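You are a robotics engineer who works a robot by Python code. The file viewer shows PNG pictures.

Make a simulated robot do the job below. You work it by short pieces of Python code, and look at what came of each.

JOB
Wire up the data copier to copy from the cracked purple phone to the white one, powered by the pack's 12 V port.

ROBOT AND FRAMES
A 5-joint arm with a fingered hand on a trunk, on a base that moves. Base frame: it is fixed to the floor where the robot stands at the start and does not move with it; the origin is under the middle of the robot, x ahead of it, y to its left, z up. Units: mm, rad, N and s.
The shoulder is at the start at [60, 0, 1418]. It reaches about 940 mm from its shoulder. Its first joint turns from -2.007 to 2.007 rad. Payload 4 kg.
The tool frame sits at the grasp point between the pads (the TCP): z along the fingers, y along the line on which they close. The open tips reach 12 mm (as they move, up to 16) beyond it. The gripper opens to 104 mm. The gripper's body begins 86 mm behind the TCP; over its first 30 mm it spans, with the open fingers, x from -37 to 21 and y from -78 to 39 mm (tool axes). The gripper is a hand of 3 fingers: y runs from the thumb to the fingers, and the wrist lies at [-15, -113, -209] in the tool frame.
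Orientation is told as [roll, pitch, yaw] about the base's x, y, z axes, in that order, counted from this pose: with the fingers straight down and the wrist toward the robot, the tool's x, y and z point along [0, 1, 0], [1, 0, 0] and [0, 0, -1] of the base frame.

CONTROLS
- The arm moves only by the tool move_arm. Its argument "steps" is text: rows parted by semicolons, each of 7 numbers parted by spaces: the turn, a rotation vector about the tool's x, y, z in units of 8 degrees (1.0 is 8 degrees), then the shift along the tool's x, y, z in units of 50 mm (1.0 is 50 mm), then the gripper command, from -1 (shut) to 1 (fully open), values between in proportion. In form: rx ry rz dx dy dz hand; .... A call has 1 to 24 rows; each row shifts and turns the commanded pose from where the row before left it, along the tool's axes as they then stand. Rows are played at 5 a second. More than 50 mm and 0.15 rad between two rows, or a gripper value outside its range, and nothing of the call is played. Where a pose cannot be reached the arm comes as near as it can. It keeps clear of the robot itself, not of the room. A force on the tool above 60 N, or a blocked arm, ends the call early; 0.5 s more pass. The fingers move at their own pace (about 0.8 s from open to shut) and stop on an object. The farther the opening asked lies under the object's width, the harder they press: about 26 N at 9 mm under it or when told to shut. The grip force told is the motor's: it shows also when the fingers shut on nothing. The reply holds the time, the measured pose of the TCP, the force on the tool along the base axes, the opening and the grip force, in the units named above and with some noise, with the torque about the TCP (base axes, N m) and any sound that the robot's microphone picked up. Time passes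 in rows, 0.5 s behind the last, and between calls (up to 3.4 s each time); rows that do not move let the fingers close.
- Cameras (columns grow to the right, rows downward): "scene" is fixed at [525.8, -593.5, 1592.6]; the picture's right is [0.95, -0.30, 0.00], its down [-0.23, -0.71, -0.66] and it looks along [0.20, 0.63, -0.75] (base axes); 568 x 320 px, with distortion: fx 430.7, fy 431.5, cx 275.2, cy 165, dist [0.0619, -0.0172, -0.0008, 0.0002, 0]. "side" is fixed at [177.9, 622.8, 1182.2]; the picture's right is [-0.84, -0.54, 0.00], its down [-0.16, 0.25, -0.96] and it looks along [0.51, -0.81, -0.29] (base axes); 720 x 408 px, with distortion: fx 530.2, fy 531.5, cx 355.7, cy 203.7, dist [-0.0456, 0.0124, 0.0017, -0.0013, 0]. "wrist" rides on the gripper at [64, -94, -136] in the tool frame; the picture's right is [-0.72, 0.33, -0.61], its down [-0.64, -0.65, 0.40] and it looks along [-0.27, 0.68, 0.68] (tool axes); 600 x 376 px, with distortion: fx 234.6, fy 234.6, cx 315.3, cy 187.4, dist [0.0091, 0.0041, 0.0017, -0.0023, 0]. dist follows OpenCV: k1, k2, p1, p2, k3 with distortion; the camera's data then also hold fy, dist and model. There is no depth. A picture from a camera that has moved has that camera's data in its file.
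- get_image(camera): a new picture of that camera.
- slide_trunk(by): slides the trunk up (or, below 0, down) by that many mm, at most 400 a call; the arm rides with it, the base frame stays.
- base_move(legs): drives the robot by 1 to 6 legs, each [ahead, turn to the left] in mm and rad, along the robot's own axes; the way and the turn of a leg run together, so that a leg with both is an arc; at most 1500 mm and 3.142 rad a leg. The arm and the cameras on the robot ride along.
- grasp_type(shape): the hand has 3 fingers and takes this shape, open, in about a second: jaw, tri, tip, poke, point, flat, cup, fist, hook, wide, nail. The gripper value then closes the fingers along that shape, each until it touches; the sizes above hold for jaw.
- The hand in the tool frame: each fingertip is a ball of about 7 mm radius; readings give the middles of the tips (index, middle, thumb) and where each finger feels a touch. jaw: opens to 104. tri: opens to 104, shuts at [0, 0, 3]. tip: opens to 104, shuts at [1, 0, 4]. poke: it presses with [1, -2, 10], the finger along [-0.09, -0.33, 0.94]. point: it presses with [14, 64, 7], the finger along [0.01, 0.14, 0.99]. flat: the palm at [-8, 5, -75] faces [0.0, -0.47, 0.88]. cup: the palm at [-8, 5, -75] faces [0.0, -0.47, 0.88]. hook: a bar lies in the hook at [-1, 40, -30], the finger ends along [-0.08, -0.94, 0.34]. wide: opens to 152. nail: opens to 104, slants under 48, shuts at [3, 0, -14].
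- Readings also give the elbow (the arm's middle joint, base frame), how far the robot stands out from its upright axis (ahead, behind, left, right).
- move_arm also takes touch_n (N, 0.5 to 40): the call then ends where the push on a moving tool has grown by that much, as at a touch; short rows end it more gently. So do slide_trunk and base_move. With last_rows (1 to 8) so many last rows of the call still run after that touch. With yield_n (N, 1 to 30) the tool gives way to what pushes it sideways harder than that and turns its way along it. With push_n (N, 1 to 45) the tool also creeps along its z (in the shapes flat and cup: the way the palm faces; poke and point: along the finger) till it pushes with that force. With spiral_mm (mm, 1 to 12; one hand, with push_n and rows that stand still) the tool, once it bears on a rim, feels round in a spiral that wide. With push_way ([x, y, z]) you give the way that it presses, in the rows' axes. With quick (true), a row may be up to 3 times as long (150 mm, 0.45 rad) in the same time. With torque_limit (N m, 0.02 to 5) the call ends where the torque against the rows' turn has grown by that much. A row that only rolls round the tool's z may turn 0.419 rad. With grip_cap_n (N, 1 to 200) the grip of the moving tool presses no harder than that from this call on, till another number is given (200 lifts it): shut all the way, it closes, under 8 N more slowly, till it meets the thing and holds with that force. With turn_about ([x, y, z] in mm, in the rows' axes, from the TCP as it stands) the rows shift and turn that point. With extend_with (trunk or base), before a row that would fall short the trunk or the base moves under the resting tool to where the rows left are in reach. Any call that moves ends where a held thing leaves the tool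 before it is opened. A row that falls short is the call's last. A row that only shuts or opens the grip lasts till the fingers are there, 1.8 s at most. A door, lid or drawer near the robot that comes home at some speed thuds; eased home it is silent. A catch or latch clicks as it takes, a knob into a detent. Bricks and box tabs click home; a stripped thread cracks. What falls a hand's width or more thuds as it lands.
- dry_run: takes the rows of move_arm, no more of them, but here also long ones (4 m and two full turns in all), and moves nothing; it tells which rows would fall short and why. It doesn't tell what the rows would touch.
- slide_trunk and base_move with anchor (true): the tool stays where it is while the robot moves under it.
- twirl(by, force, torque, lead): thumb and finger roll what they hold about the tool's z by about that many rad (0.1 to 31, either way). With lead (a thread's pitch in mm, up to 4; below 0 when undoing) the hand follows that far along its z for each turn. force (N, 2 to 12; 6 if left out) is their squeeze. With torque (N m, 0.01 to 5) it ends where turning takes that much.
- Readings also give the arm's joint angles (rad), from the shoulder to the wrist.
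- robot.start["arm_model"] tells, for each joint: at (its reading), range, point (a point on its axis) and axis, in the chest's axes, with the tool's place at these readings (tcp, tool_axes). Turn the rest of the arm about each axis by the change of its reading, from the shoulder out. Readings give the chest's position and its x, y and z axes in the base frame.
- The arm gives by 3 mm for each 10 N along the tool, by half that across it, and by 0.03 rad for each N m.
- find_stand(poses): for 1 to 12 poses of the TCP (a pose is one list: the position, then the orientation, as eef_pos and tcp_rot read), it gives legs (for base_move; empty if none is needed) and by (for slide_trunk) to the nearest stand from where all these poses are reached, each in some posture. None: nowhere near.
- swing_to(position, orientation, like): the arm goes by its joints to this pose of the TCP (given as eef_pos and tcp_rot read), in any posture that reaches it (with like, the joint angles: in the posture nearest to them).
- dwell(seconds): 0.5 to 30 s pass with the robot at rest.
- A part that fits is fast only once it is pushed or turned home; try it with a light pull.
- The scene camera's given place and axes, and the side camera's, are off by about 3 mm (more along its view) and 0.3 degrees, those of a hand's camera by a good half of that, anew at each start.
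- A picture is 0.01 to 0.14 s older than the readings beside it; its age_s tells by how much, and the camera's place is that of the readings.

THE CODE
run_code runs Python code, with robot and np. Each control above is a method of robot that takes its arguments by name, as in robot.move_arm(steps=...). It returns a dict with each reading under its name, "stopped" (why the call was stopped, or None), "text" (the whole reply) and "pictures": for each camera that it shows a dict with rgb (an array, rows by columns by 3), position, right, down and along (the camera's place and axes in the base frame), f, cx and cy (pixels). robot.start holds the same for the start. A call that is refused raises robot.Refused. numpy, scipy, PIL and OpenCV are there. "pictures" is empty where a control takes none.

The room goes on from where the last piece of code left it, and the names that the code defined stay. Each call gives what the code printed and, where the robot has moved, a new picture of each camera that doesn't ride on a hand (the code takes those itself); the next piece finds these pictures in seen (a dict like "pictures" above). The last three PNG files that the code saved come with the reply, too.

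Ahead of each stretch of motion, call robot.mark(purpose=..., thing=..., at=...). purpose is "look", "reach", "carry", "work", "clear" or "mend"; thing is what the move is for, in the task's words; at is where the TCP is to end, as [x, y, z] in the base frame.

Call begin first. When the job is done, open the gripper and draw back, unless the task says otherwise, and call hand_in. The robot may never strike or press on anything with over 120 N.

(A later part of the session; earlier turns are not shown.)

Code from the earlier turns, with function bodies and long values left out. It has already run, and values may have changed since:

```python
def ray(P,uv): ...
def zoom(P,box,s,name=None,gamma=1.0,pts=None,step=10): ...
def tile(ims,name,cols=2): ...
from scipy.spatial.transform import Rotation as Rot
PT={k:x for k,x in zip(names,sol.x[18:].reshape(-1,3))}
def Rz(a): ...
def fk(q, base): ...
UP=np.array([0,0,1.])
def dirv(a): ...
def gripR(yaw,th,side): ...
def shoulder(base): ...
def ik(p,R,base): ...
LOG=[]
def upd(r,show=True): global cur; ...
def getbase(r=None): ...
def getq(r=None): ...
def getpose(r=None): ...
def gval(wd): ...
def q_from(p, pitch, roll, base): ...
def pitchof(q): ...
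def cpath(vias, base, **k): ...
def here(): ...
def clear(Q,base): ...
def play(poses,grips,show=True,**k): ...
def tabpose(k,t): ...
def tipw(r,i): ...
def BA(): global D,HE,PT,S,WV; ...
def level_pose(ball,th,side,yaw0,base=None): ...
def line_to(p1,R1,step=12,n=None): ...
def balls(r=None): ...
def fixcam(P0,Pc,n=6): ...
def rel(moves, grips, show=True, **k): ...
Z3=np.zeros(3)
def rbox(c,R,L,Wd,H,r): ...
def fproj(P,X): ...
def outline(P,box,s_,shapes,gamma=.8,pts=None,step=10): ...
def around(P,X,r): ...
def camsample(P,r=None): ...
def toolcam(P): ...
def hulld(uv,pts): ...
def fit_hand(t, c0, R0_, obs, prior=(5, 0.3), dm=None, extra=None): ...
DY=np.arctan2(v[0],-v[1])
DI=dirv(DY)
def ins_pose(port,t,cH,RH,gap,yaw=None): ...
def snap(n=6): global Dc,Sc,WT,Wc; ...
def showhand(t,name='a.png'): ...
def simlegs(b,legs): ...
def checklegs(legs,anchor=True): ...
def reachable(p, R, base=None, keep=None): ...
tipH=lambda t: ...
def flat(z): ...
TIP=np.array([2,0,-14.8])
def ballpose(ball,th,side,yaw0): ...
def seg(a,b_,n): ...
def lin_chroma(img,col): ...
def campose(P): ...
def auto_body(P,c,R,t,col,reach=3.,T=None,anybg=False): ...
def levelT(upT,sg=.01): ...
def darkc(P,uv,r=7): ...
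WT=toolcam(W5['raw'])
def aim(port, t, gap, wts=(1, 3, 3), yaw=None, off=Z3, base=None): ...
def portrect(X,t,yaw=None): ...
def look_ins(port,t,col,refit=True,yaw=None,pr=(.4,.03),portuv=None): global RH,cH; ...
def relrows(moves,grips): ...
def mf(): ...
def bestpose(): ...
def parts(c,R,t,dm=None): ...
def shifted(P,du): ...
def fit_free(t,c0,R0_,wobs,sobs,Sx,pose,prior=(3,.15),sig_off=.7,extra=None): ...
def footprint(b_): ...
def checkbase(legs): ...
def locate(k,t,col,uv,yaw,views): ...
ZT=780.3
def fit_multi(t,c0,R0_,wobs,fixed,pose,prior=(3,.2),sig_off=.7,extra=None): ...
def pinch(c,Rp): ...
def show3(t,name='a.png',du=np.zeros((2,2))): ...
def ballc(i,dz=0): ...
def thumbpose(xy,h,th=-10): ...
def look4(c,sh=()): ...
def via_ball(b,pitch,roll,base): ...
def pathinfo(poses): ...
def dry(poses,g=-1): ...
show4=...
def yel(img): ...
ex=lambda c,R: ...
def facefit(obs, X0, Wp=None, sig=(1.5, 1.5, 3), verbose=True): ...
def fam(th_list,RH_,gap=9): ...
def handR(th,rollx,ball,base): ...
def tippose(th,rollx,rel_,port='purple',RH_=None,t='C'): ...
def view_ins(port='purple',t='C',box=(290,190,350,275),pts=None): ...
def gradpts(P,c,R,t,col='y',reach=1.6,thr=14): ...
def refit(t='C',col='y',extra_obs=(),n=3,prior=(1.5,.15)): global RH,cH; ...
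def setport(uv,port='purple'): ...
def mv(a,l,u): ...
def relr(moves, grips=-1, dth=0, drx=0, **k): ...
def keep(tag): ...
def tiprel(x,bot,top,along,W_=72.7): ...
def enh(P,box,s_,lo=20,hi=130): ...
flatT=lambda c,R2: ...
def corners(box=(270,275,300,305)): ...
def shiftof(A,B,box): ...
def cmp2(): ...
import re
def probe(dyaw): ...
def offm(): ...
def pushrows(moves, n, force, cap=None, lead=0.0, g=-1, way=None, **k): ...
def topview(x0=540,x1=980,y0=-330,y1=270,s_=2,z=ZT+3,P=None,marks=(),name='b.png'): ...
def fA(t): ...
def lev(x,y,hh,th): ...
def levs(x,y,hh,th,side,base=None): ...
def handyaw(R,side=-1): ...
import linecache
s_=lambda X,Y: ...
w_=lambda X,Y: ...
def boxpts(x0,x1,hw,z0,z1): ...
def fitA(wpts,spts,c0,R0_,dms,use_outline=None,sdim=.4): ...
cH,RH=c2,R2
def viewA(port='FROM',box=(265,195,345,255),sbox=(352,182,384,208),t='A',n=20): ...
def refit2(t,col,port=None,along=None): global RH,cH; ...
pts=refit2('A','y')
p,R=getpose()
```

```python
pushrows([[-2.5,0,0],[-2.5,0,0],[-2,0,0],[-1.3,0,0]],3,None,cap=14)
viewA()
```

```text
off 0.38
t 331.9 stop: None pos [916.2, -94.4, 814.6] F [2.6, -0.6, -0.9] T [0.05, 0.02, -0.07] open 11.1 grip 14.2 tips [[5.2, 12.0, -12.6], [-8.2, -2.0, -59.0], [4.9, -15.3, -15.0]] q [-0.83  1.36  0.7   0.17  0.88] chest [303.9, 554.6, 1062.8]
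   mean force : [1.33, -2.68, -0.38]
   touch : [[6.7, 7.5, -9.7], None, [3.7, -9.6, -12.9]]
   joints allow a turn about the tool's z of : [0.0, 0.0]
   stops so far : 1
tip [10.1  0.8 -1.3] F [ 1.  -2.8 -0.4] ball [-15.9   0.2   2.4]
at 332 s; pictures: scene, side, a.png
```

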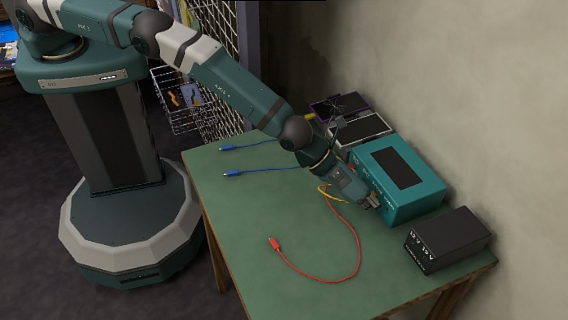

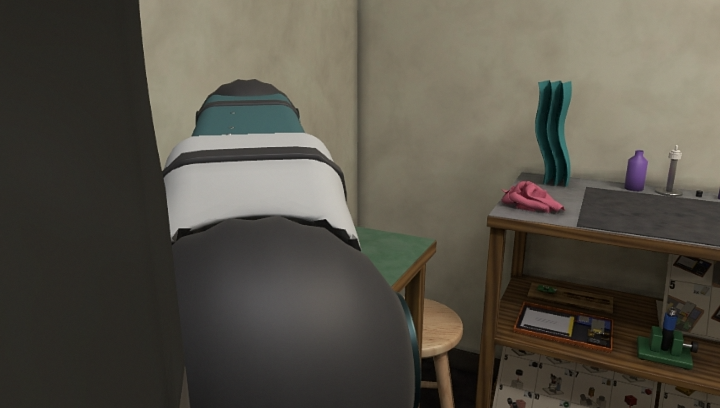

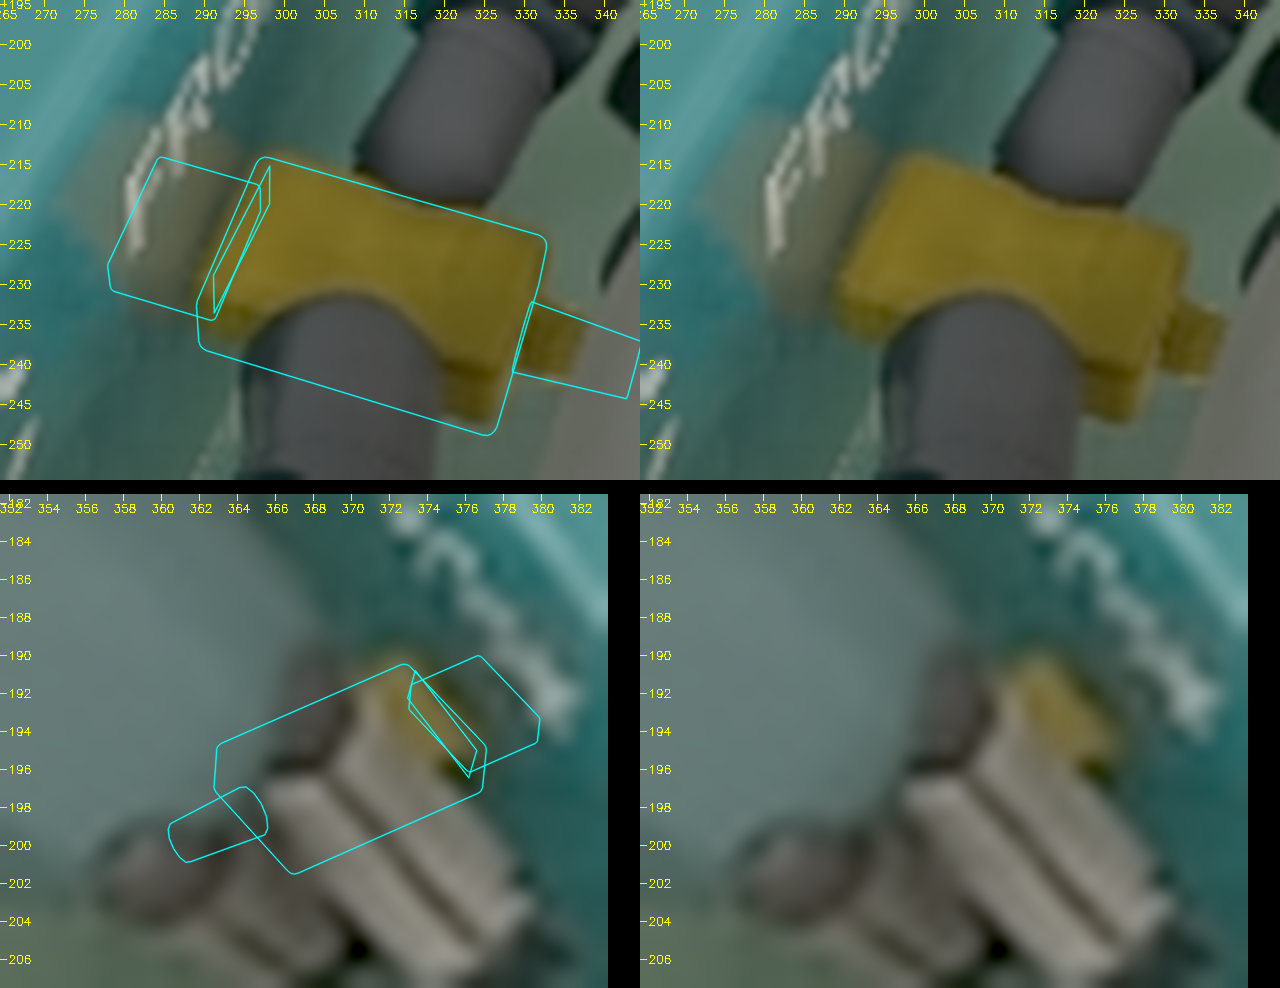

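```python
for r_ in LOG:
    if 121<r_['time']<232:
        p,R=getpose(r_); t_=r_.get('touch'); ft=r_['fingertips']
        print(r_['time'],(p+R@TIP).round(),'roll',round(getq(r_)[4],2),'pit',round(pitchof(getq(r_)),2),'open',r_['opening'],'grip',r_['grip_force'],(r_['stopped'] or '')[8:40],r_.get('heard',''),None if not t_ else [None if t_[i] is None else np.round(np.array(t_[i])-ft[i],1).tolist() for i in(0,2)])
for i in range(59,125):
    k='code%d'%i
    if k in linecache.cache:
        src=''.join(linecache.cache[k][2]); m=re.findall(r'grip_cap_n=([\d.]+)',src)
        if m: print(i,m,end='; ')
```

```text
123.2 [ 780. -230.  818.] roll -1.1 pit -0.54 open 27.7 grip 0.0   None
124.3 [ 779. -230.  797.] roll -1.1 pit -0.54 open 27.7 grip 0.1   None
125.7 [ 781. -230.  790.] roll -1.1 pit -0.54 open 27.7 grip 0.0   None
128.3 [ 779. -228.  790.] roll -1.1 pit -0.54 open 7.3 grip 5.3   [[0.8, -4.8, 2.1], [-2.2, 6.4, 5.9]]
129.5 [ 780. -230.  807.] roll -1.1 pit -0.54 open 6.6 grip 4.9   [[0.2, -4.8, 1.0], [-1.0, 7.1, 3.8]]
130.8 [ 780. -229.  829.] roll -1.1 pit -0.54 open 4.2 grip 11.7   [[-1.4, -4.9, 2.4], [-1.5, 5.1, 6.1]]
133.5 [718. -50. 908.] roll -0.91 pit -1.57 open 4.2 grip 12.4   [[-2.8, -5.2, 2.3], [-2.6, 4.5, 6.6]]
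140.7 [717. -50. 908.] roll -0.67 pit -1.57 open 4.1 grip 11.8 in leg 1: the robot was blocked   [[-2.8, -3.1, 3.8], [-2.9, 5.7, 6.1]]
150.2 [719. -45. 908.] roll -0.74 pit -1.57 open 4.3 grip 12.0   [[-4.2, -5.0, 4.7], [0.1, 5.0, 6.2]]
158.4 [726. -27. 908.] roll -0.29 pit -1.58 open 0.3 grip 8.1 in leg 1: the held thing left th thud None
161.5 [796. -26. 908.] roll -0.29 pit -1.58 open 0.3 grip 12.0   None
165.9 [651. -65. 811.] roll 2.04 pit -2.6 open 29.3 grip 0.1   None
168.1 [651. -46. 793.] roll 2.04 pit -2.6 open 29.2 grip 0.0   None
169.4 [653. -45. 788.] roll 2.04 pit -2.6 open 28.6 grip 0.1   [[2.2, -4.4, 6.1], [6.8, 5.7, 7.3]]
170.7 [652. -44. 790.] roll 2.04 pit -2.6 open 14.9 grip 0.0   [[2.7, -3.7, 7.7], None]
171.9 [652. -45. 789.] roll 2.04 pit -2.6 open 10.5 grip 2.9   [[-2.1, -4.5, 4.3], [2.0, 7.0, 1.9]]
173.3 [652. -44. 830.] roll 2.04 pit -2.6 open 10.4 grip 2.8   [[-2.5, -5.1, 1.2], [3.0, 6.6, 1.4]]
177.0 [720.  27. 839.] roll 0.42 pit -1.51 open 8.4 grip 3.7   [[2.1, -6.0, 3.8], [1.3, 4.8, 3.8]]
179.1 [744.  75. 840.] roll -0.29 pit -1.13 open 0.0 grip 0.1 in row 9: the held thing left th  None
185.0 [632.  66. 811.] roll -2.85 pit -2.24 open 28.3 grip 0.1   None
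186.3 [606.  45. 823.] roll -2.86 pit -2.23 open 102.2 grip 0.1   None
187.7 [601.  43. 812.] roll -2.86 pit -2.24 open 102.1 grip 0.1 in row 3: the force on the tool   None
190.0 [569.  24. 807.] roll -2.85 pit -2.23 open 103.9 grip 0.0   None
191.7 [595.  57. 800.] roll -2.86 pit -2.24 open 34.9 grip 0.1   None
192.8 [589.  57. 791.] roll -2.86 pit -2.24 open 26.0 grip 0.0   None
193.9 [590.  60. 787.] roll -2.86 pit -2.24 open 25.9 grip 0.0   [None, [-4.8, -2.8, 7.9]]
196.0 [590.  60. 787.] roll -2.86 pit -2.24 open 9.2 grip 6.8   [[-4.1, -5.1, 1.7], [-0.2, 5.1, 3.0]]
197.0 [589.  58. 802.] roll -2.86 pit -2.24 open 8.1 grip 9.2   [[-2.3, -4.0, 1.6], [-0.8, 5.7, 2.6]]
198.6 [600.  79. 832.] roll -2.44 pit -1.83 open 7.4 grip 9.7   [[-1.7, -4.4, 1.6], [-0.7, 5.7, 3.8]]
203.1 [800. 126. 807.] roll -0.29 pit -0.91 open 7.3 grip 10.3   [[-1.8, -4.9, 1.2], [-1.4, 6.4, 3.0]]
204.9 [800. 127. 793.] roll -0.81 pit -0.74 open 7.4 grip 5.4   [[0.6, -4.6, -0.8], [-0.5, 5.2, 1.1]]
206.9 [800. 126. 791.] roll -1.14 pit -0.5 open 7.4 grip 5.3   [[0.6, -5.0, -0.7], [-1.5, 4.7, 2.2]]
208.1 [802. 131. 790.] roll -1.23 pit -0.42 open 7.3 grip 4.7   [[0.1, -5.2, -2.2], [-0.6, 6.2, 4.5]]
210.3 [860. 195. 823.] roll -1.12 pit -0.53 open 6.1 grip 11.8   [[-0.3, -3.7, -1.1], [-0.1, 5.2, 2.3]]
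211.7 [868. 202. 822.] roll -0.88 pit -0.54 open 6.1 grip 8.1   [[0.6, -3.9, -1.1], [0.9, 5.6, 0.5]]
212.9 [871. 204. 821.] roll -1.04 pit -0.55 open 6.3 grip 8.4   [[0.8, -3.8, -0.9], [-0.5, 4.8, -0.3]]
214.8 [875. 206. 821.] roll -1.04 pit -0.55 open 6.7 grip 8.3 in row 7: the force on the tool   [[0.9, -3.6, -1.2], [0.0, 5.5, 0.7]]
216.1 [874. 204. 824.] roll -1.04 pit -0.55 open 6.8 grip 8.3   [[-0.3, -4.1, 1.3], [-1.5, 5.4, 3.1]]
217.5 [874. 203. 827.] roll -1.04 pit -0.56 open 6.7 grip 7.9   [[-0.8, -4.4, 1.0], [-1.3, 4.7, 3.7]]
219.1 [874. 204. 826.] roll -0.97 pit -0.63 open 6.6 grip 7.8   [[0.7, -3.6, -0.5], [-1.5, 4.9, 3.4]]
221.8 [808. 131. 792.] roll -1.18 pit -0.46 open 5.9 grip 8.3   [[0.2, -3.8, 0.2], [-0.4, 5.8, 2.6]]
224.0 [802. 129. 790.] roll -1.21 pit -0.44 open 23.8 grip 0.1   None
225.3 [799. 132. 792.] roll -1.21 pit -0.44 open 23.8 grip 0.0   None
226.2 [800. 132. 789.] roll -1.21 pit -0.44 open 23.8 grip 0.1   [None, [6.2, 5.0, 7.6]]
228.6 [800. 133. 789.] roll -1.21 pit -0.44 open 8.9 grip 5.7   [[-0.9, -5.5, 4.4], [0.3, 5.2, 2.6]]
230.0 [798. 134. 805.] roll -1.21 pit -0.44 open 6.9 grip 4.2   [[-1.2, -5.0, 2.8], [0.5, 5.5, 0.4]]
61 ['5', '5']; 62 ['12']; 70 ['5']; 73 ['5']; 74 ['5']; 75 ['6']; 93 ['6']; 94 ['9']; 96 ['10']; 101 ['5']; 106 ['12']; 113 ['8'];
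at 332 s; pictures: none, as the robot has not moved
```

```python
robot.mark(purpose='clear',thing='yellow cable USB-A plug',at=(getpose()[0]-12*DI+22*UP).round().tolist())
pushrows([[.6,0,0],[0,0,0],[-1.5,0,1],[-3,0,7],[-7,0,13]],0,None,g=[gval(24),gval(33),gval(33),gval(33),gval(33)])
snap(8); cR,yawR=locate('rC','C','r',(273.5,243.5),102,[Sc]); Rr=Rz(yawR)
base=getbase(); v1=levs(cR[0],cR[1],8.7+13,-38,-1); h=here()
poses,Q=cpath([h,via_ball([810,-108,ZT+80],-.95,.15,base),levs(cR[0]+18,cR[1]+2,45,-32,-1),v1],base,vmax=34)
print(len(poses),clear(Q,base),Q[-1],handyaw(poses[-1][1]),min((p+R@[64,-94,-136])[2] for p,R in poses)-ZT)
if not cur['stopped'] and dry(poses+[(poses[-1][0]-[0,0,14],poses[-1][1])]):
    robot.mark(purpose='reach',thing='red cable USB-C plug',at=(poses[-1][0]-[0,0,13]).round().tolist())
    play(poses+[poses[-1]],gval(31))
    snap(10); cR,yawR=locate('rC','C','r',(273.5,243.5),np.degrees(yawR),[Sc,Wc]); Rr=Rz(yawR)
    print(balls(),Rr.T@(tipw(cur,2)-cR),Rr.T@(tipw(cur,0)-cR)); look4(cR,parts(cR,Rr,'C')); topview()
```

```text
off 0.0
t 334.2 stop: None pos [904.8, -94.3, 836.7] F [0.2, 0.2, -0.6] T [0.0, 0.01, 0.02] open 32.3 grip 0.0 tips [[2.0, 23.7, -13.8], [-8.6, -4.1, -47.2], [1.9, -23.9, -15.1]] q [-0.82  1.27  0.81  0.14  0.88] chest [303.7, 554.7, 1062.8]
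   joints allow a turn about the tool's z of : [0.0, 0.0]
   stops so far : 1
fit [1.39 2.72 0.  ] [ 0.   -0.    0.16] sd [0.35 0.67 0.15] [0.17 0.17 2.75] rms 0.26
fit [-0.02  0.04 -0.  ] [-0.    0.   -0.71] sd [0.35 0.7  0.15] [0.17 0.17 2.48] rms 0.23
fit [0.   0.01 0.  ] [ 0.    0.   -0.12] sd [0.35 0.69 0.15] [0.17 0.17 2.52] rms 0.23
rC [ 676.95 -121.67  783.8 ] 101.32347534284985 [20]
15 (104, 'lim', array([1.14, 1.31, 0.6 , 1.4 , 2.09])) [-0.63  1.01  1.42 -0.18 -0.91] 71.54701643956756 79.0377938855155
dry ok
t 337.8 stop: None pos [672.6, -130.9, 792.9] F [-0.1, 0.2, 0.5] T [0.0, 0.03, -0.01] open 31.2 grip 0.2 tips [[1.8, 23.6, -14.0], [-8.6, -4.1, -47.2], [2.8, -22.8, -14.8]] q [-0.63  1.01  1.42 -0.18 -0.92] chest [303.6, 554.7, 1062.8]
   joints allow a turn about the tool's z of : [0.0, 0.0]
   stops so far : 1
   err [-0.97  0.91  1.33] [-0.04  0.2   0.  ]
fit [2.26 0.47 0.31] [-0.01  0.08 -0.82] sd [0.12 0.3  0.13] [0.17 0.17 0.52] rms 0.91
fit [ 0.2  -0.24  0.02] [-0.01 -0.01  0.49] sd [0.12 0.29 0.13] [0.17 0.17 0.52] rms 0.88
fit [ 0.03 -0.12  0.01] [ 0.   -0.01  0.03] sd [0.12 0.29 0.13] [0.17 0.17 0.52] rms 0.88
rC [ 678.07 -124.34  784.14] 101.02716605133976 [19, 47]
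[ 676.39 -120.89  802.81] [15.68 20.87 18.74] [ -8.27 -18.89  18.59]
at 338 s; pictures: scene, side, a.png, b.png
```

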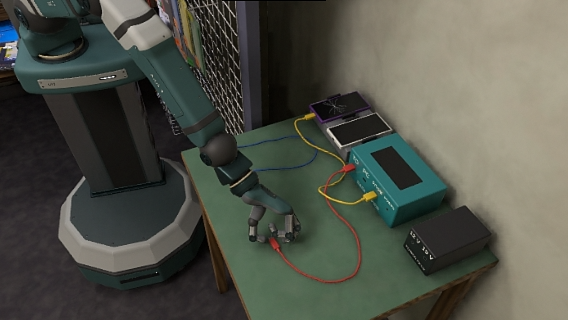

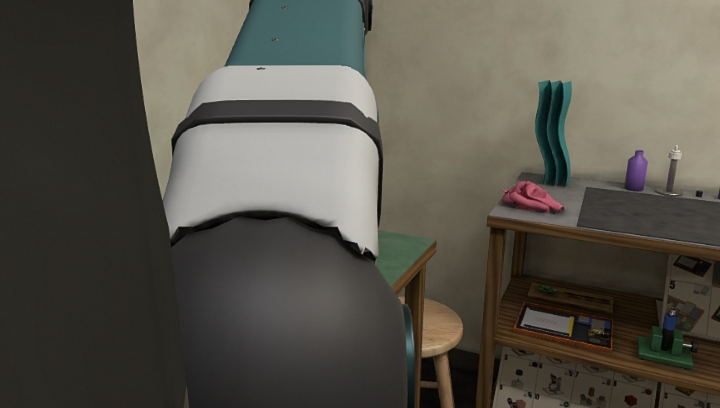

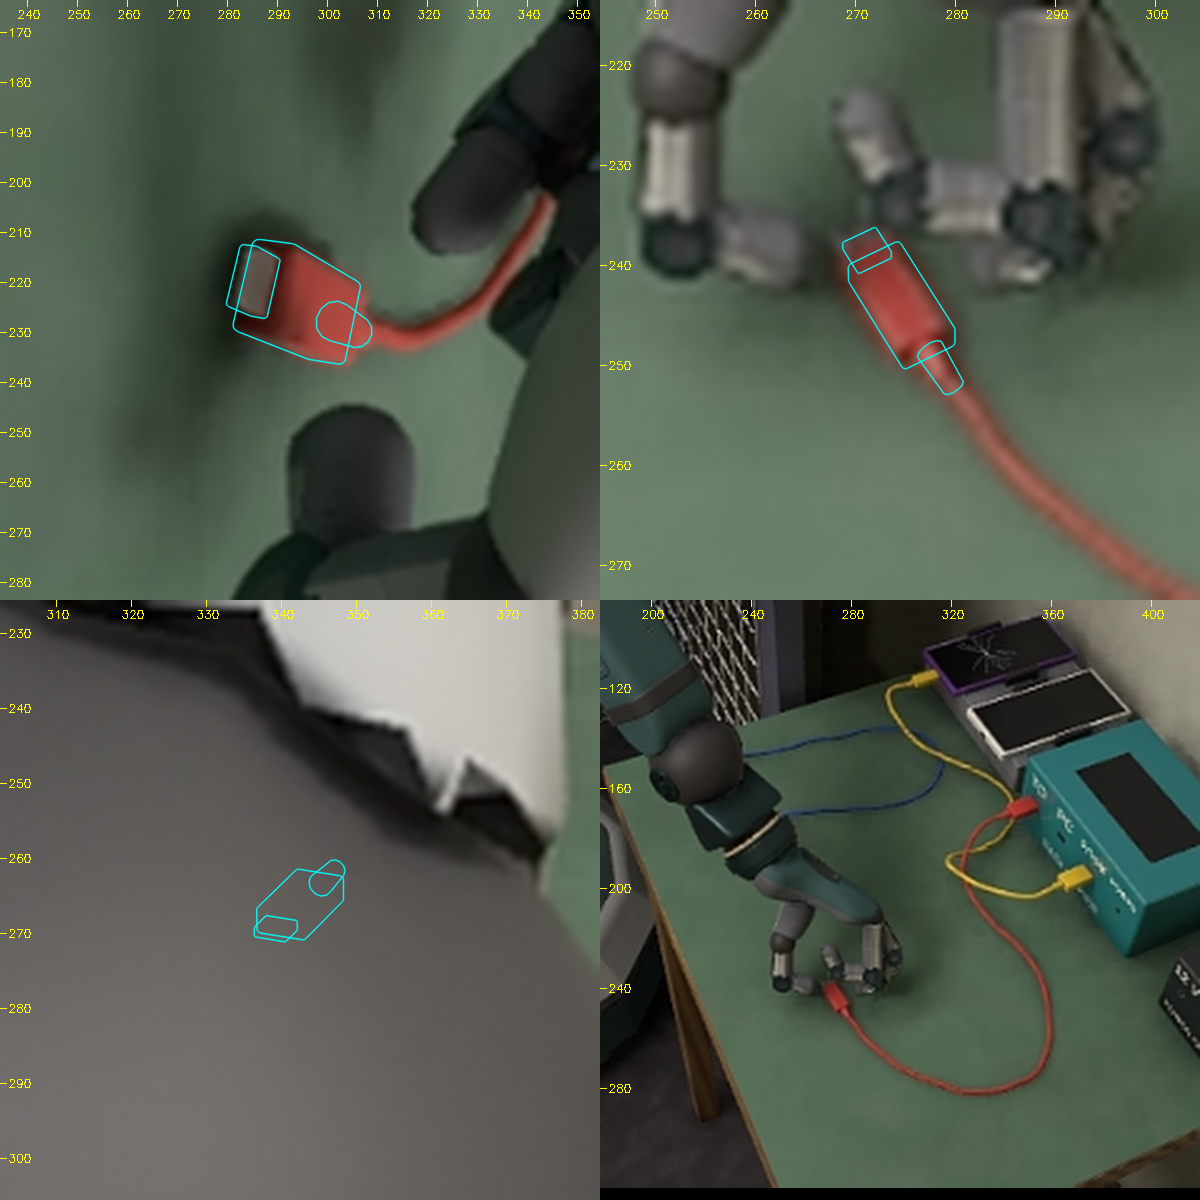

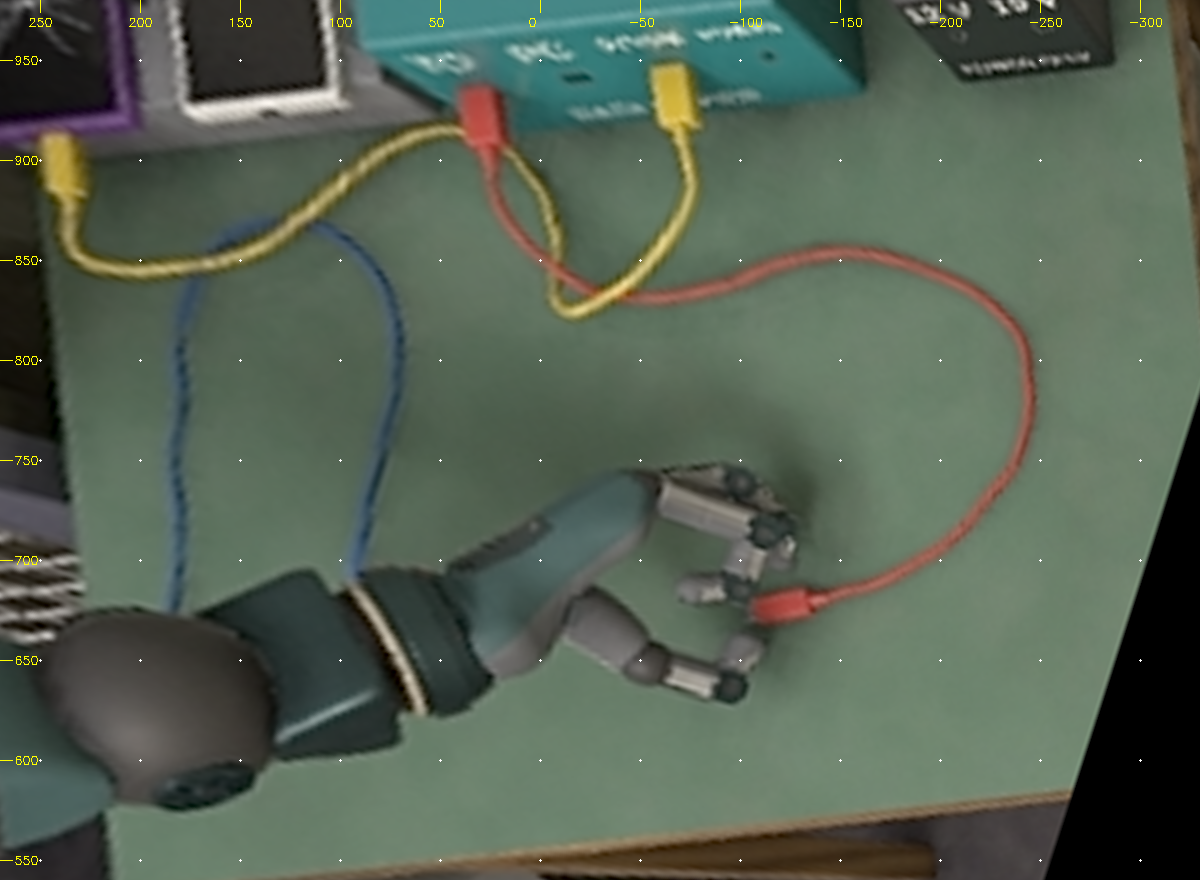

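```python
dxy=Rr@[-4.0,-1.5,0]; dz_=balls()[2]-(ZT+8.2)-2.0
rel([dxy*.7+[0,0,-dz_*.6],dxy*.3+[0,0,-dz_*.4]],gval(31),show=False)
rel([Z3]*4,gval(31),push_n=3,push_way=-UP)
print([tipw(cur,i).round(1) for i in range(3)],Rr.T@(balls()-cR))
if cur.get('touch') or cur['contact_force'][2]>1.2:
    rel([Z3]*8,-1,push_n=3,push_way=-UP,grip_cap_n=7)
    snap(10); print([tipw(cur,i).round(1) for i in range(3)])
    p,R=getpose(); ft=np.array(cur['fingertips']); mid=(ft[0]+ft[2])/2
    Rw=Rz(np.radians(78)); cw=p+R@mid+Rw@[0,0,-3.]; cH=R.T@(cw-p); RH=R.T@Rw
    pts=refit2('C','r'); print(np.degrees(Rot.from_matrix(R@RH).as_euler('ZYX')), p+R@cH); show4('C')
```

```text
t 340.0 stop: None pos [674.2, -133.6, 778.4] F [-0.2, -1.5, 2.8] T [0.03, -0.04, -0.01] open 31.0 grip 0.0 tips [[1.8, 23.6, -14.0], [-8.6, -4.1, -47.2], [0.8, -23.0, -15.2]] q [-0.63  1.05  1.38 -0.18 -0.92] chest [303.4, 554.8, 1062.8]
   mean force : [-0.42, -0.01, 2.23]
   touch : [[5.0, 19.5, -6.9], None, None]
   joints allow a turn about the tool's z of : [0.0, 0.0]
   stops so far : 1
[array([ 699.8, -131.6,  788.3]), array([ 677.4, -111.1,  820.9]), array([ 655.6, -116.8,  789.9])] [0.21 0.36 4.95]
t 342.1 stop: None pos [674.6, -133.6, 779.1] F [-0.5, 0.6, 3.2] T [0.03, -0.03, 0.01] open 10.5 grip 6.9 tips [[4.3, 7.3, -13.9], [-9.6, -4.3, -49.6], [1.8, -17.0, -16.4]] q [-0.63  1.05  1.38 -0.18 -0.92] chest [303.5, 554.9, 1062.8]
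   mean force : [1.65, -0.93, 3.39]
   touch : [[1.9, 2.3, -8.6], None, [3.6, -12.6, -14.2]]
   joints allow a turn about the tool's z of : [0.0, 0.0]
   stops so far : 1
[array([ 685.3, -124.6,  787.4]), array([ 677.9, -110.4,  824.1]), array([ 662.2, -117.3,  790.9])]
fit [-0.87 -0.08  1.72] [-2.77  1.99 -4.67] sd [0.33 0.45 0.62] [1.93 1.03 1.47] rms 0.66
fit [0.05 0.27 0.5 ] [-4.26 -0.18  0.45] sd [0.36 0.48 0.65] [2.77 1.14 1.43] rms 0.49
fit [0.02 0.12 0.17] [-0.96 -0.03  0.09] sd [0.35 0.49 0.65] [2.8  1.13 1.33] rms 0.44
fit [-0.31 -0.12 -0.23] [ 4.43 -0.63  0.35] sd [0.4  0.49 0.68] [4.32 1.09 1.41] rms 0.34
ypr [67.9  1.1 -3.6] pinch [ 2.1 -0.2  4.1]
[74.26  1.11 -3.6 ] [ 673.24 -123.09  785.13]
at 342 s; pictures: scene, side, a.png
```

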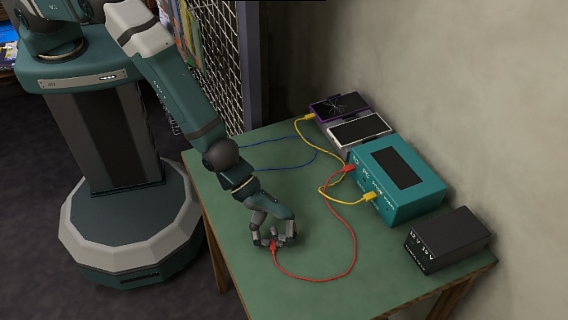

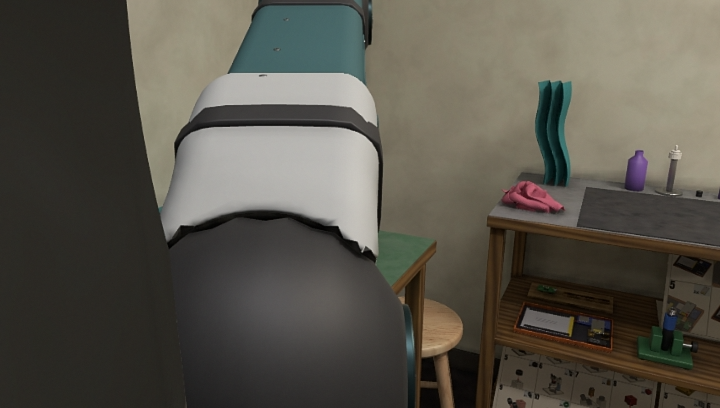

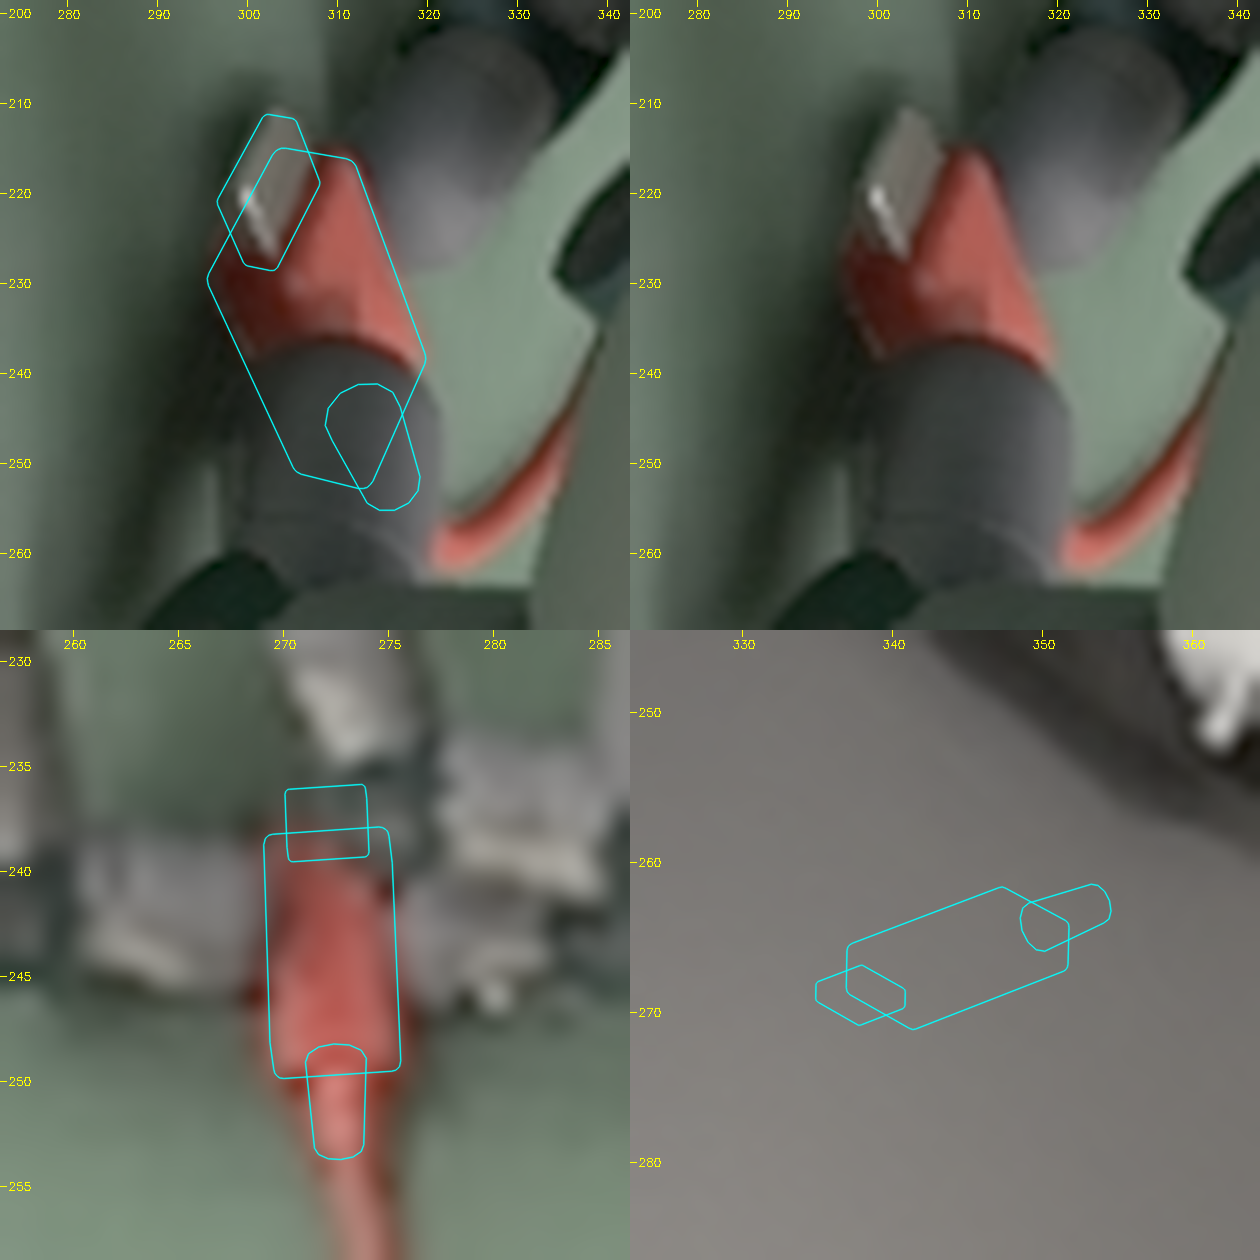

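```python
p,R=getpose()
tile([zoom(Sc,(250,212,300,252),12,gamma=.7,step=5),zoom(WT,(300,150,400,250),6,gamma=.6,step=10)],'a.png',2)
for nm,x in (('midtip',cur['fingertips'][1]),('index',cur['fingertips'][0]),('thumb',cur['fingertips'][2])):
    print(nm,fproj(Sc,(p+R@np.array(x))[None]),fproj(WT,np.array(x)[None]))
```

```text
midtip [[272.49 228.43]] [[364.39 229.02]]
index [[277.83 242.33]] [[316.44 219.14]]
thumb [[266.54 241.5 ]] [[309.33 248.97]]
at 342 s; pictures: a.png
```

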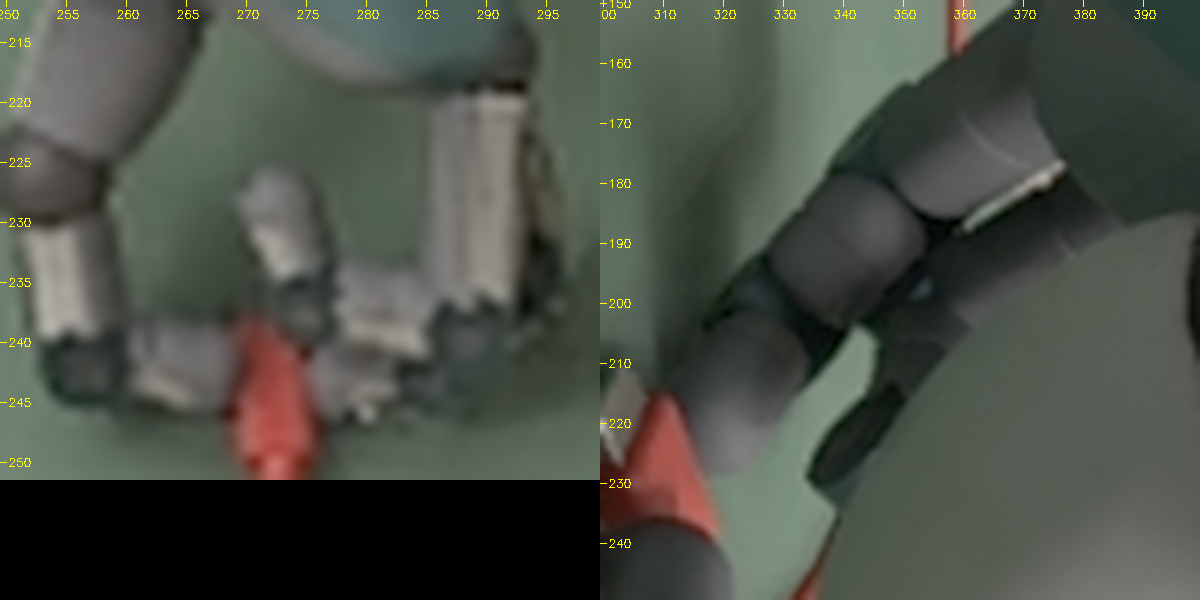

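```python
def ontool(uv,x):
    o,d_=ray(Sc,uv); o=R.T@(o-p); d_=R.T@d_; return o+d_*(x-o[0])/d_[0]
J={'mPIP':ontool((288.5,238.5),-11),'mDIP':ontool((274.5,236.7),-10),'mtip':ontool((272.3,228.6),-9.6),'iDIP':ontool((284,243),5),'iPIP':ontool((293,236),6),'tIP':ontool((256.5,241.5),1)}
mid=(np.array(cur['fingertips'][0])+cur['fingertips'][2])/2
for k,v in J.items():
    print(k,v.round(1),[ (th,(gripR(0,np.radians(th),-1)@(v-mid)).round(0).tolist()) for th in(36,45,50,55)])
```

```text
mPIP [-11.   29.8 -28.3] [(36, [-19.0, -35.0, 2.0]), (45, [-19.0, -35.0, -1.0]), (50, [-19.0, -35.0, -2.0]), (55, [-19.0, -35.0, -4.0])]
mDIP [-10.    0.1 -31.6] [(36, [-20.0, -5.0, 6.0]), (45, [-21.0, -5.0, 2.0]), (50, [-21.0, -5.0, 1.0]), (55, [-21.0, -5.0, -1.0])]
mtip [ -9.6  -4.7 -49.2] [(36, [-30.0, -0.0, 20.0]), (45, [-33.0, -0.0, 15.0]), (50, [-34.0, -0.0, 12.0]), (55, [-35.0, -0.0, 9.0])]
iDIP [  5.   20.6 -12.3] [(36, [3.0, -25.0, -1.0]), (45, [3.0, -25.0, -1.0]), (50, [3.0, -25.0, -0.0]), (55, [3.0, -25.0, -0.0])]
iPIP [  6.   39.8 -27.9] [(36, [-5.0, -45.0, 12.0]), (45, [-7.0, -45.0, 11.0]), (50, [-8.0, -45.0, 10.0]), (55, [-9.0, -45.0, 10.0])]
tIP [  1.  -38.6 -16.4] [(36, [-2.0, 34.0, -0.0]), (45, [-2.0, 34.0, -1.0]), (50, [-2.0, 34.0, -1.0]), (55, [-2.0, 34.0, -1.0])]
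at 342 s; pictures: none, as the robot has not moved
```

```python
base=getbase(); p,R=getpose(); b0=p+R@TIP
vias=[here(),levs(b0[0]+1,b0[1]+3,17,-37,-1),levs(700,-70,24,-32,-1),levs(728,-18,18,-24,-1),levs(733,-8,11.5,-14,-1)]
poses,Q=cpath(vias,base,vmax=15,wmax=.1); print(len(poses),clear(Q,base)); pathinfo(poses)
if dry(poses):
    robot.mark(purpose='carry',thing='red cable USB-C plug',at=[745,-5,778])
    play(poses+[poses[-1]],-1,grip_cap_n=6)
    snap(8); pts=refit2('C','r'); show4('C'); topview()
```

```text
12 (118, 'lim', array([1.18, 1.23, 1.  , 1.84, 2.11]))
[ 679. -120.  798.] [74. -0. -4.] low 7 cam 77
[ 684. -107.  801.] [74. -2. -4.] low 11 cam 84
[690. -93. 803.] [74. -3. -4.] low 13 cam 88
[696. -80. 804.] [74. -4. -4.] low 14 cam 91
[702. -67. 804.] [74. -5. -4.] low 14 cam 95
[708. -54. 804.] [74. -7. -4.] low 13 cam 97
[715. -41. 803.] [74. -8. -4.] low 12 cam 99
[722. -29. 801.] [ 73. -10.  -4.] low 10 cam 101
[729. -17. 798.] [ 71. -13.  -4.] low 8 cam 104
[731. -11. 795.] [ 67. -18.  -5.] low 5 cam 109
[733.  -9. 793.] [ 63. -21.  -5.] low 2 cam 113
[733.  -8. 792.] [ 61. -23.  -5.] low 2 cam 114
dry ok
t 343.9 stop: stopped in row 7: the held thing left the tool; the commanded pose is now the measured one pos [697.8, -80.7, 793.2] F [1.2, 0.3, -0.5] T [-0.01, 0.02, 0.01] open 0.1 grip 0.0 tips [[4.0, 3.7, -14.2], [-7.4, -4.2, -47.1], [2.7, -12.0, -14.6]] q [-0.69  0.95  1.51 -0.14 -0.8 ] chest [303.8, 555.0, 1062.8]
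   joints allow a turn about the tool's z of : [0.0, 0.0]
   stops so far : 1
   stopped in row 7 : the held thing left the tool; the commanded pose is now the measured one
   err [-32.28 -68.01  15.28] [-16.23   7.82  12.71]
fit [-0.    0.69 -0.05] [ 0.57 -0.   -0.33] sd [1.3  0.58 1.12] [5.61 5.7  5.69] rms 0.18
fit [-0.    0.07 -0.01] [ 0.05 -0.   -0.03] sd [1.3  0.58 1.12] [5.61 5.7  5.69] rms 0.02
fit [-0.    0.01 -0.  ] [ 0.01 -0.   -0.  ] sd [1.3  0.58 1.12] [5.61 5.7  5.69] rms 0.0
fit [-0.  0. -0.] [ 0. -0. -0.] sd [1.3  0.58 1.12] [5.61 5.7  5.69] rms 0.0
ypr [66.9 -5.  -3.3] pinch [ 1.9 -0.   3.2]
at 344 s; pictures: scene, side, a.png, b.png
```

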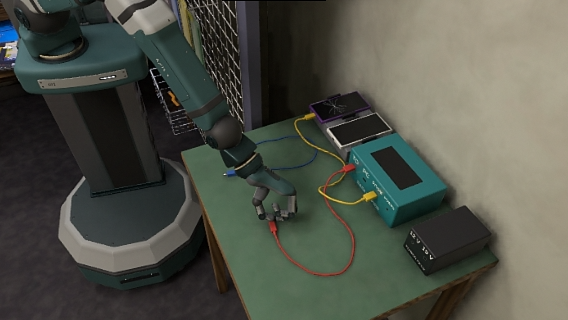

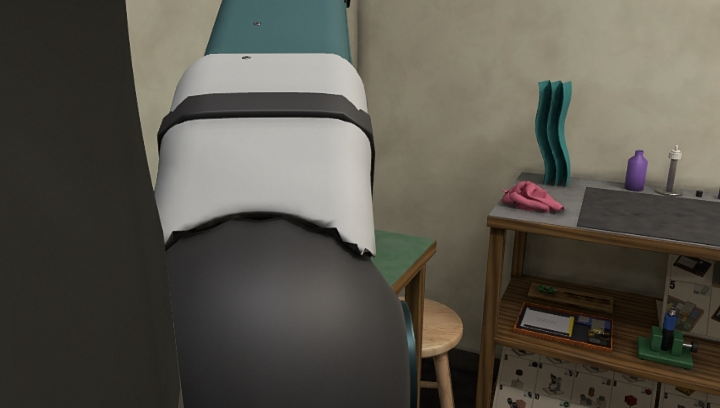

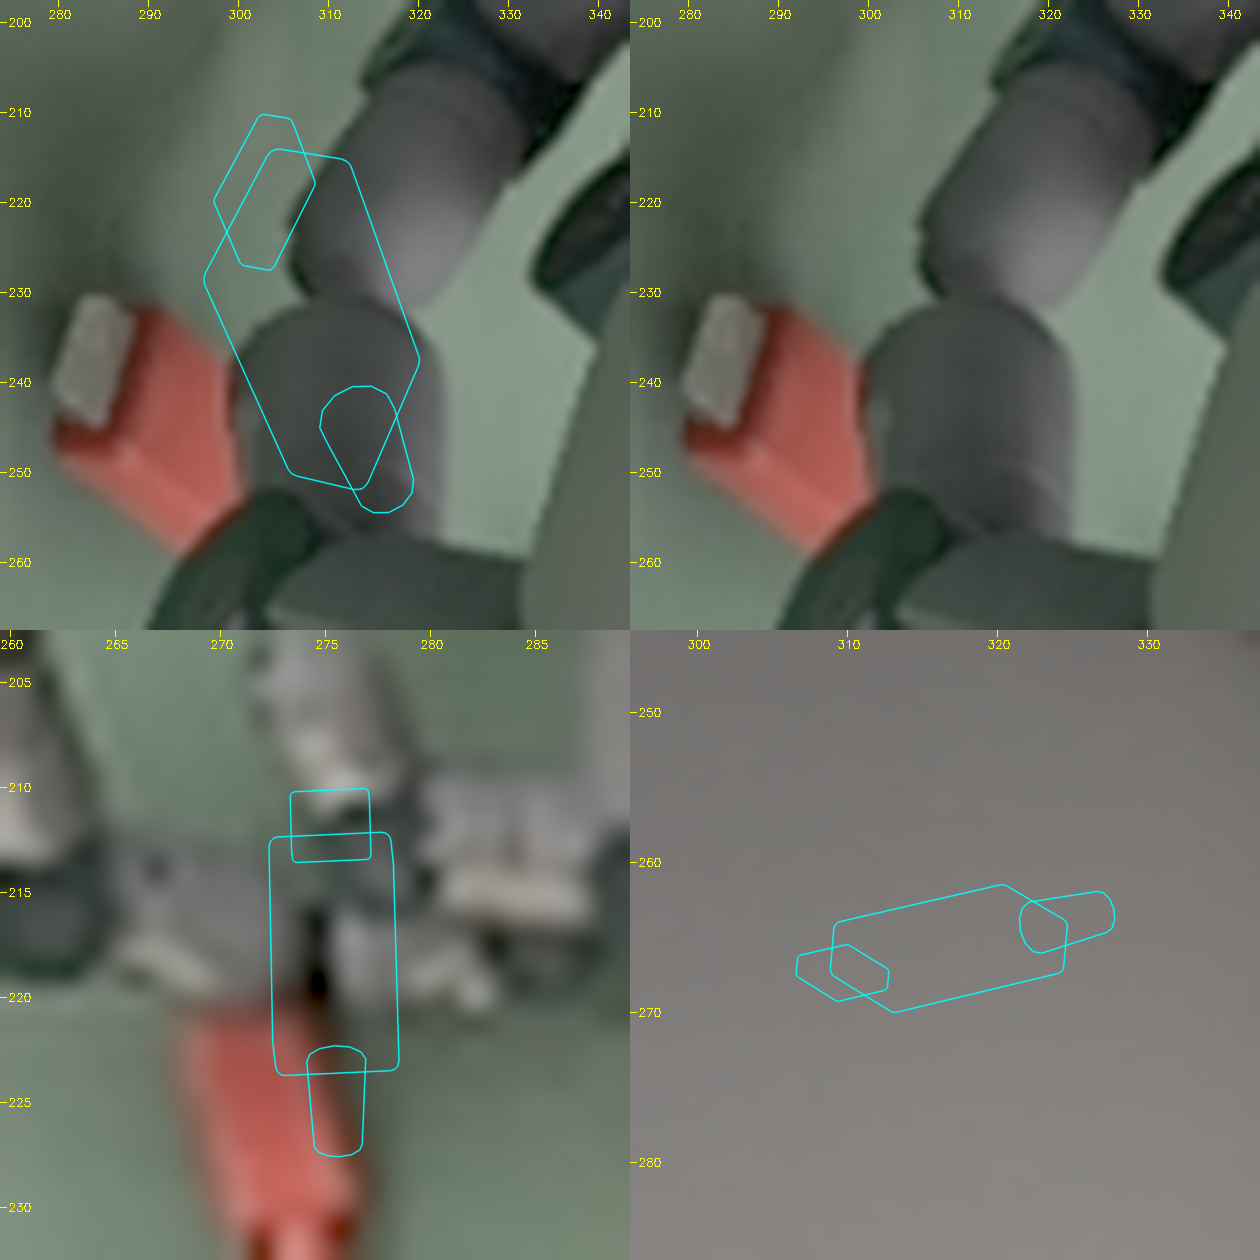

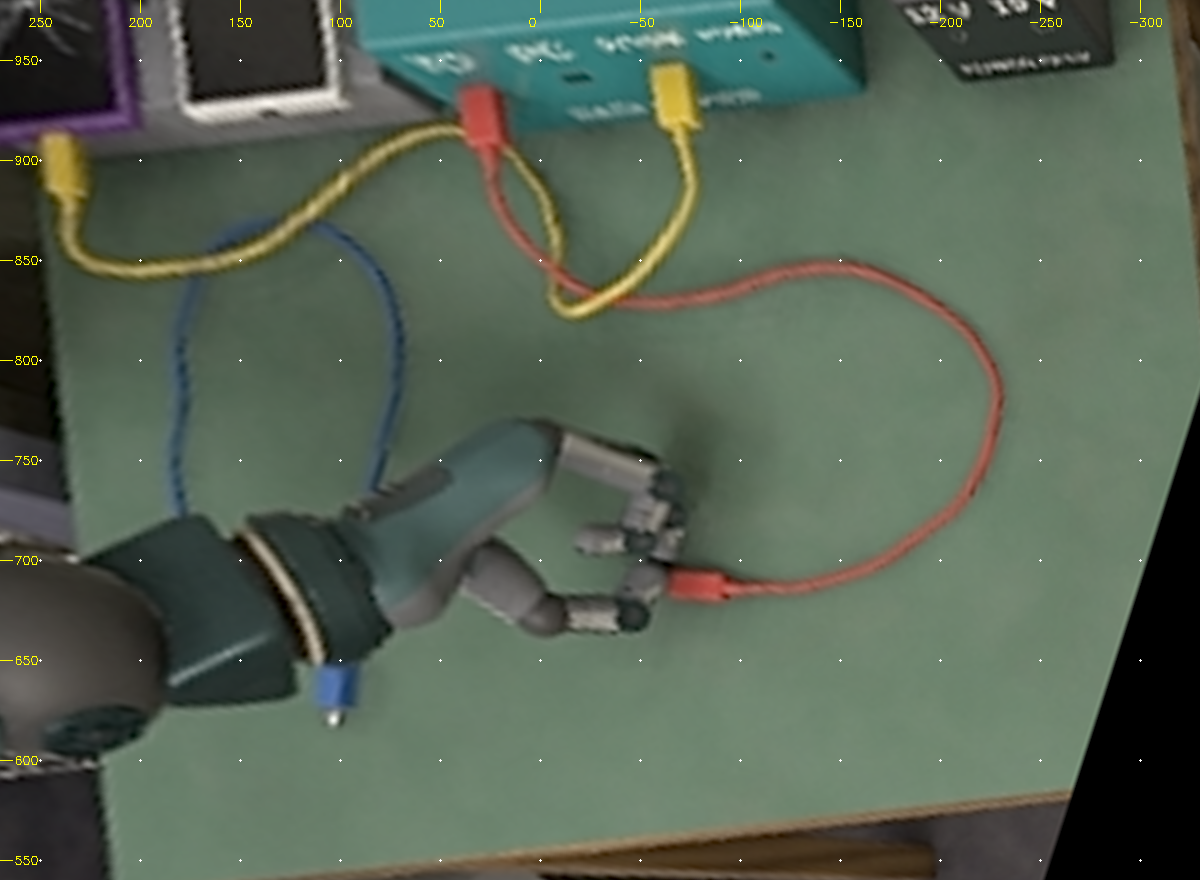

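```python
def levr(x,y,hh,th,phi=0,side=-1,base=None):
    # level pinch with the thumb lowered by phi degrees
    base=base or getbase(); v=np.array([x,y])-shoulder(base)[:2]; az=np.arctan2(v[1],v[0])
    yaw=az-side*np.arctan2(.753,np.sin(np.radians(th)))
    R=Rot.from_rotvec(side*np.radians(phi)*dirv(yaw)).as_matrix()@gripR(yaw,np.radians(th),side)
    p,R,_=reachable(np.array([x,y,ZT+hh],float)-R@TIP,R,base,keep=TIP); q,_=ik(p,R,base); return (p,pitchof(q),q[4])
def vpose(v,base=None): base=base or getbase(); return fk(q_from(*v,base),base)[:2]
snap(10); cR,yawR=locate('rC','C','r',(272,224.5),86,[Sc,Wc]); Rr=Rz(yawR)
base=getbase(); v1=levr(cR[0]+1,cR[1]-1.5,8.7+7,-25,4); pv,Rv=vpose(v1)
print(handyaw(Rv),Rv@np.array([-1.2,-24,-1.4]))
robot.mark(purpose='mend',thing='red cable USB-C plug',at=(pv-[0,0,7]).round().tolist())
ps=[reachable(*x,keep=TIP)[:2] for x in seg(getpose(),(pv,Rv),5)]
ps[0]=(ps[0][0]+[0,0,1.5],ps[0][1]); ps[1]=(ps[1][0]+[0,0,3],ps[1][1]); ps[2]=(ps[2][0]+[0,0,3],ps[2][1])
play(ps+[ps[-1]],gval(29))
snap(10); cR,yawR=locate('rC','C','r',(272,224.5),np.degrees(yawR),[Sc,Wc]); Rr=Rz(yawR)
print(balls(),Rr.T@(tipw(cur,2)-cR),Rr.T@(tipw(cur,0)-cR)); look4(cR,parts(cR,Rr,'C'))
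```

```text
fit [ 1.77  2.97 -0.1 ] [ 0.04 -0.05 -5.88] sd [0.12 0.39 0.14] [0.17 0.17 0.96] rms 1.15
fit [-0.34  1.02  0.02] [-0.02  0.02  3.6 ] sd [0.14 0.46 0.14] [0.17 0.17 1.07] rms 1.01
fit [0.09 0.56 0.07] [-0.    0.01 -0.87] sd [0.16 0.49 0.15] [0.17 0.17 1.18] rms 1.01
rC [688.72 -72.58 783.79] 82.85876989048984 [11, 27]
61.92235574768275 [-21.47  10.89   0.1 ]
t 345.3 stop: None pos [686.0, -81.8, 782.6] F [-0.2, 0.1, 0.7] T [0.0, 0.0, -0.02] open 29.0 grip 0.0 tips [[2.0, 21.5, -14.1], [-7.4, -4.2, -47.1], [2.3, -22.0, -14.4]] q [-0.67  0.96  1.52 -0.16 -0.61] chest [303.6, 554.6, 1062.8]
   joints allow a turn about the tool's z of : [0.0, 0.0]
   stops so far : 1
   err [-0.69 -0.19 -0.86] [ 0.01 -0.02 -0.11]
fit [ 0.18 -3.38  0.09] [-0.    0.02  3.14] sd [0.13 0.42 0.14] [0.17 0.17 0.93] rms 0.54
fit [-0.28 -1.91  0.11] [-0.06  0.   -0.69] sd [0.11 0.28 0.14] [0.17 0.17 0.69] rms 1.0
fit [-0.05 -1.98  0.07] [ 0.   -0.12 -1.27] sd [0.12 0.3  0.14] [0.17 0.17 0.74] rms 1.44
rC [687.05 -84.4  784.07] 84.04102999281723 [15, 35]
[688.8  -74.26 794.56] [18.66 19.32  9.04] [  1.87 -20.71  11.94]
at 345 s; pictures: scene, side, a.png
```

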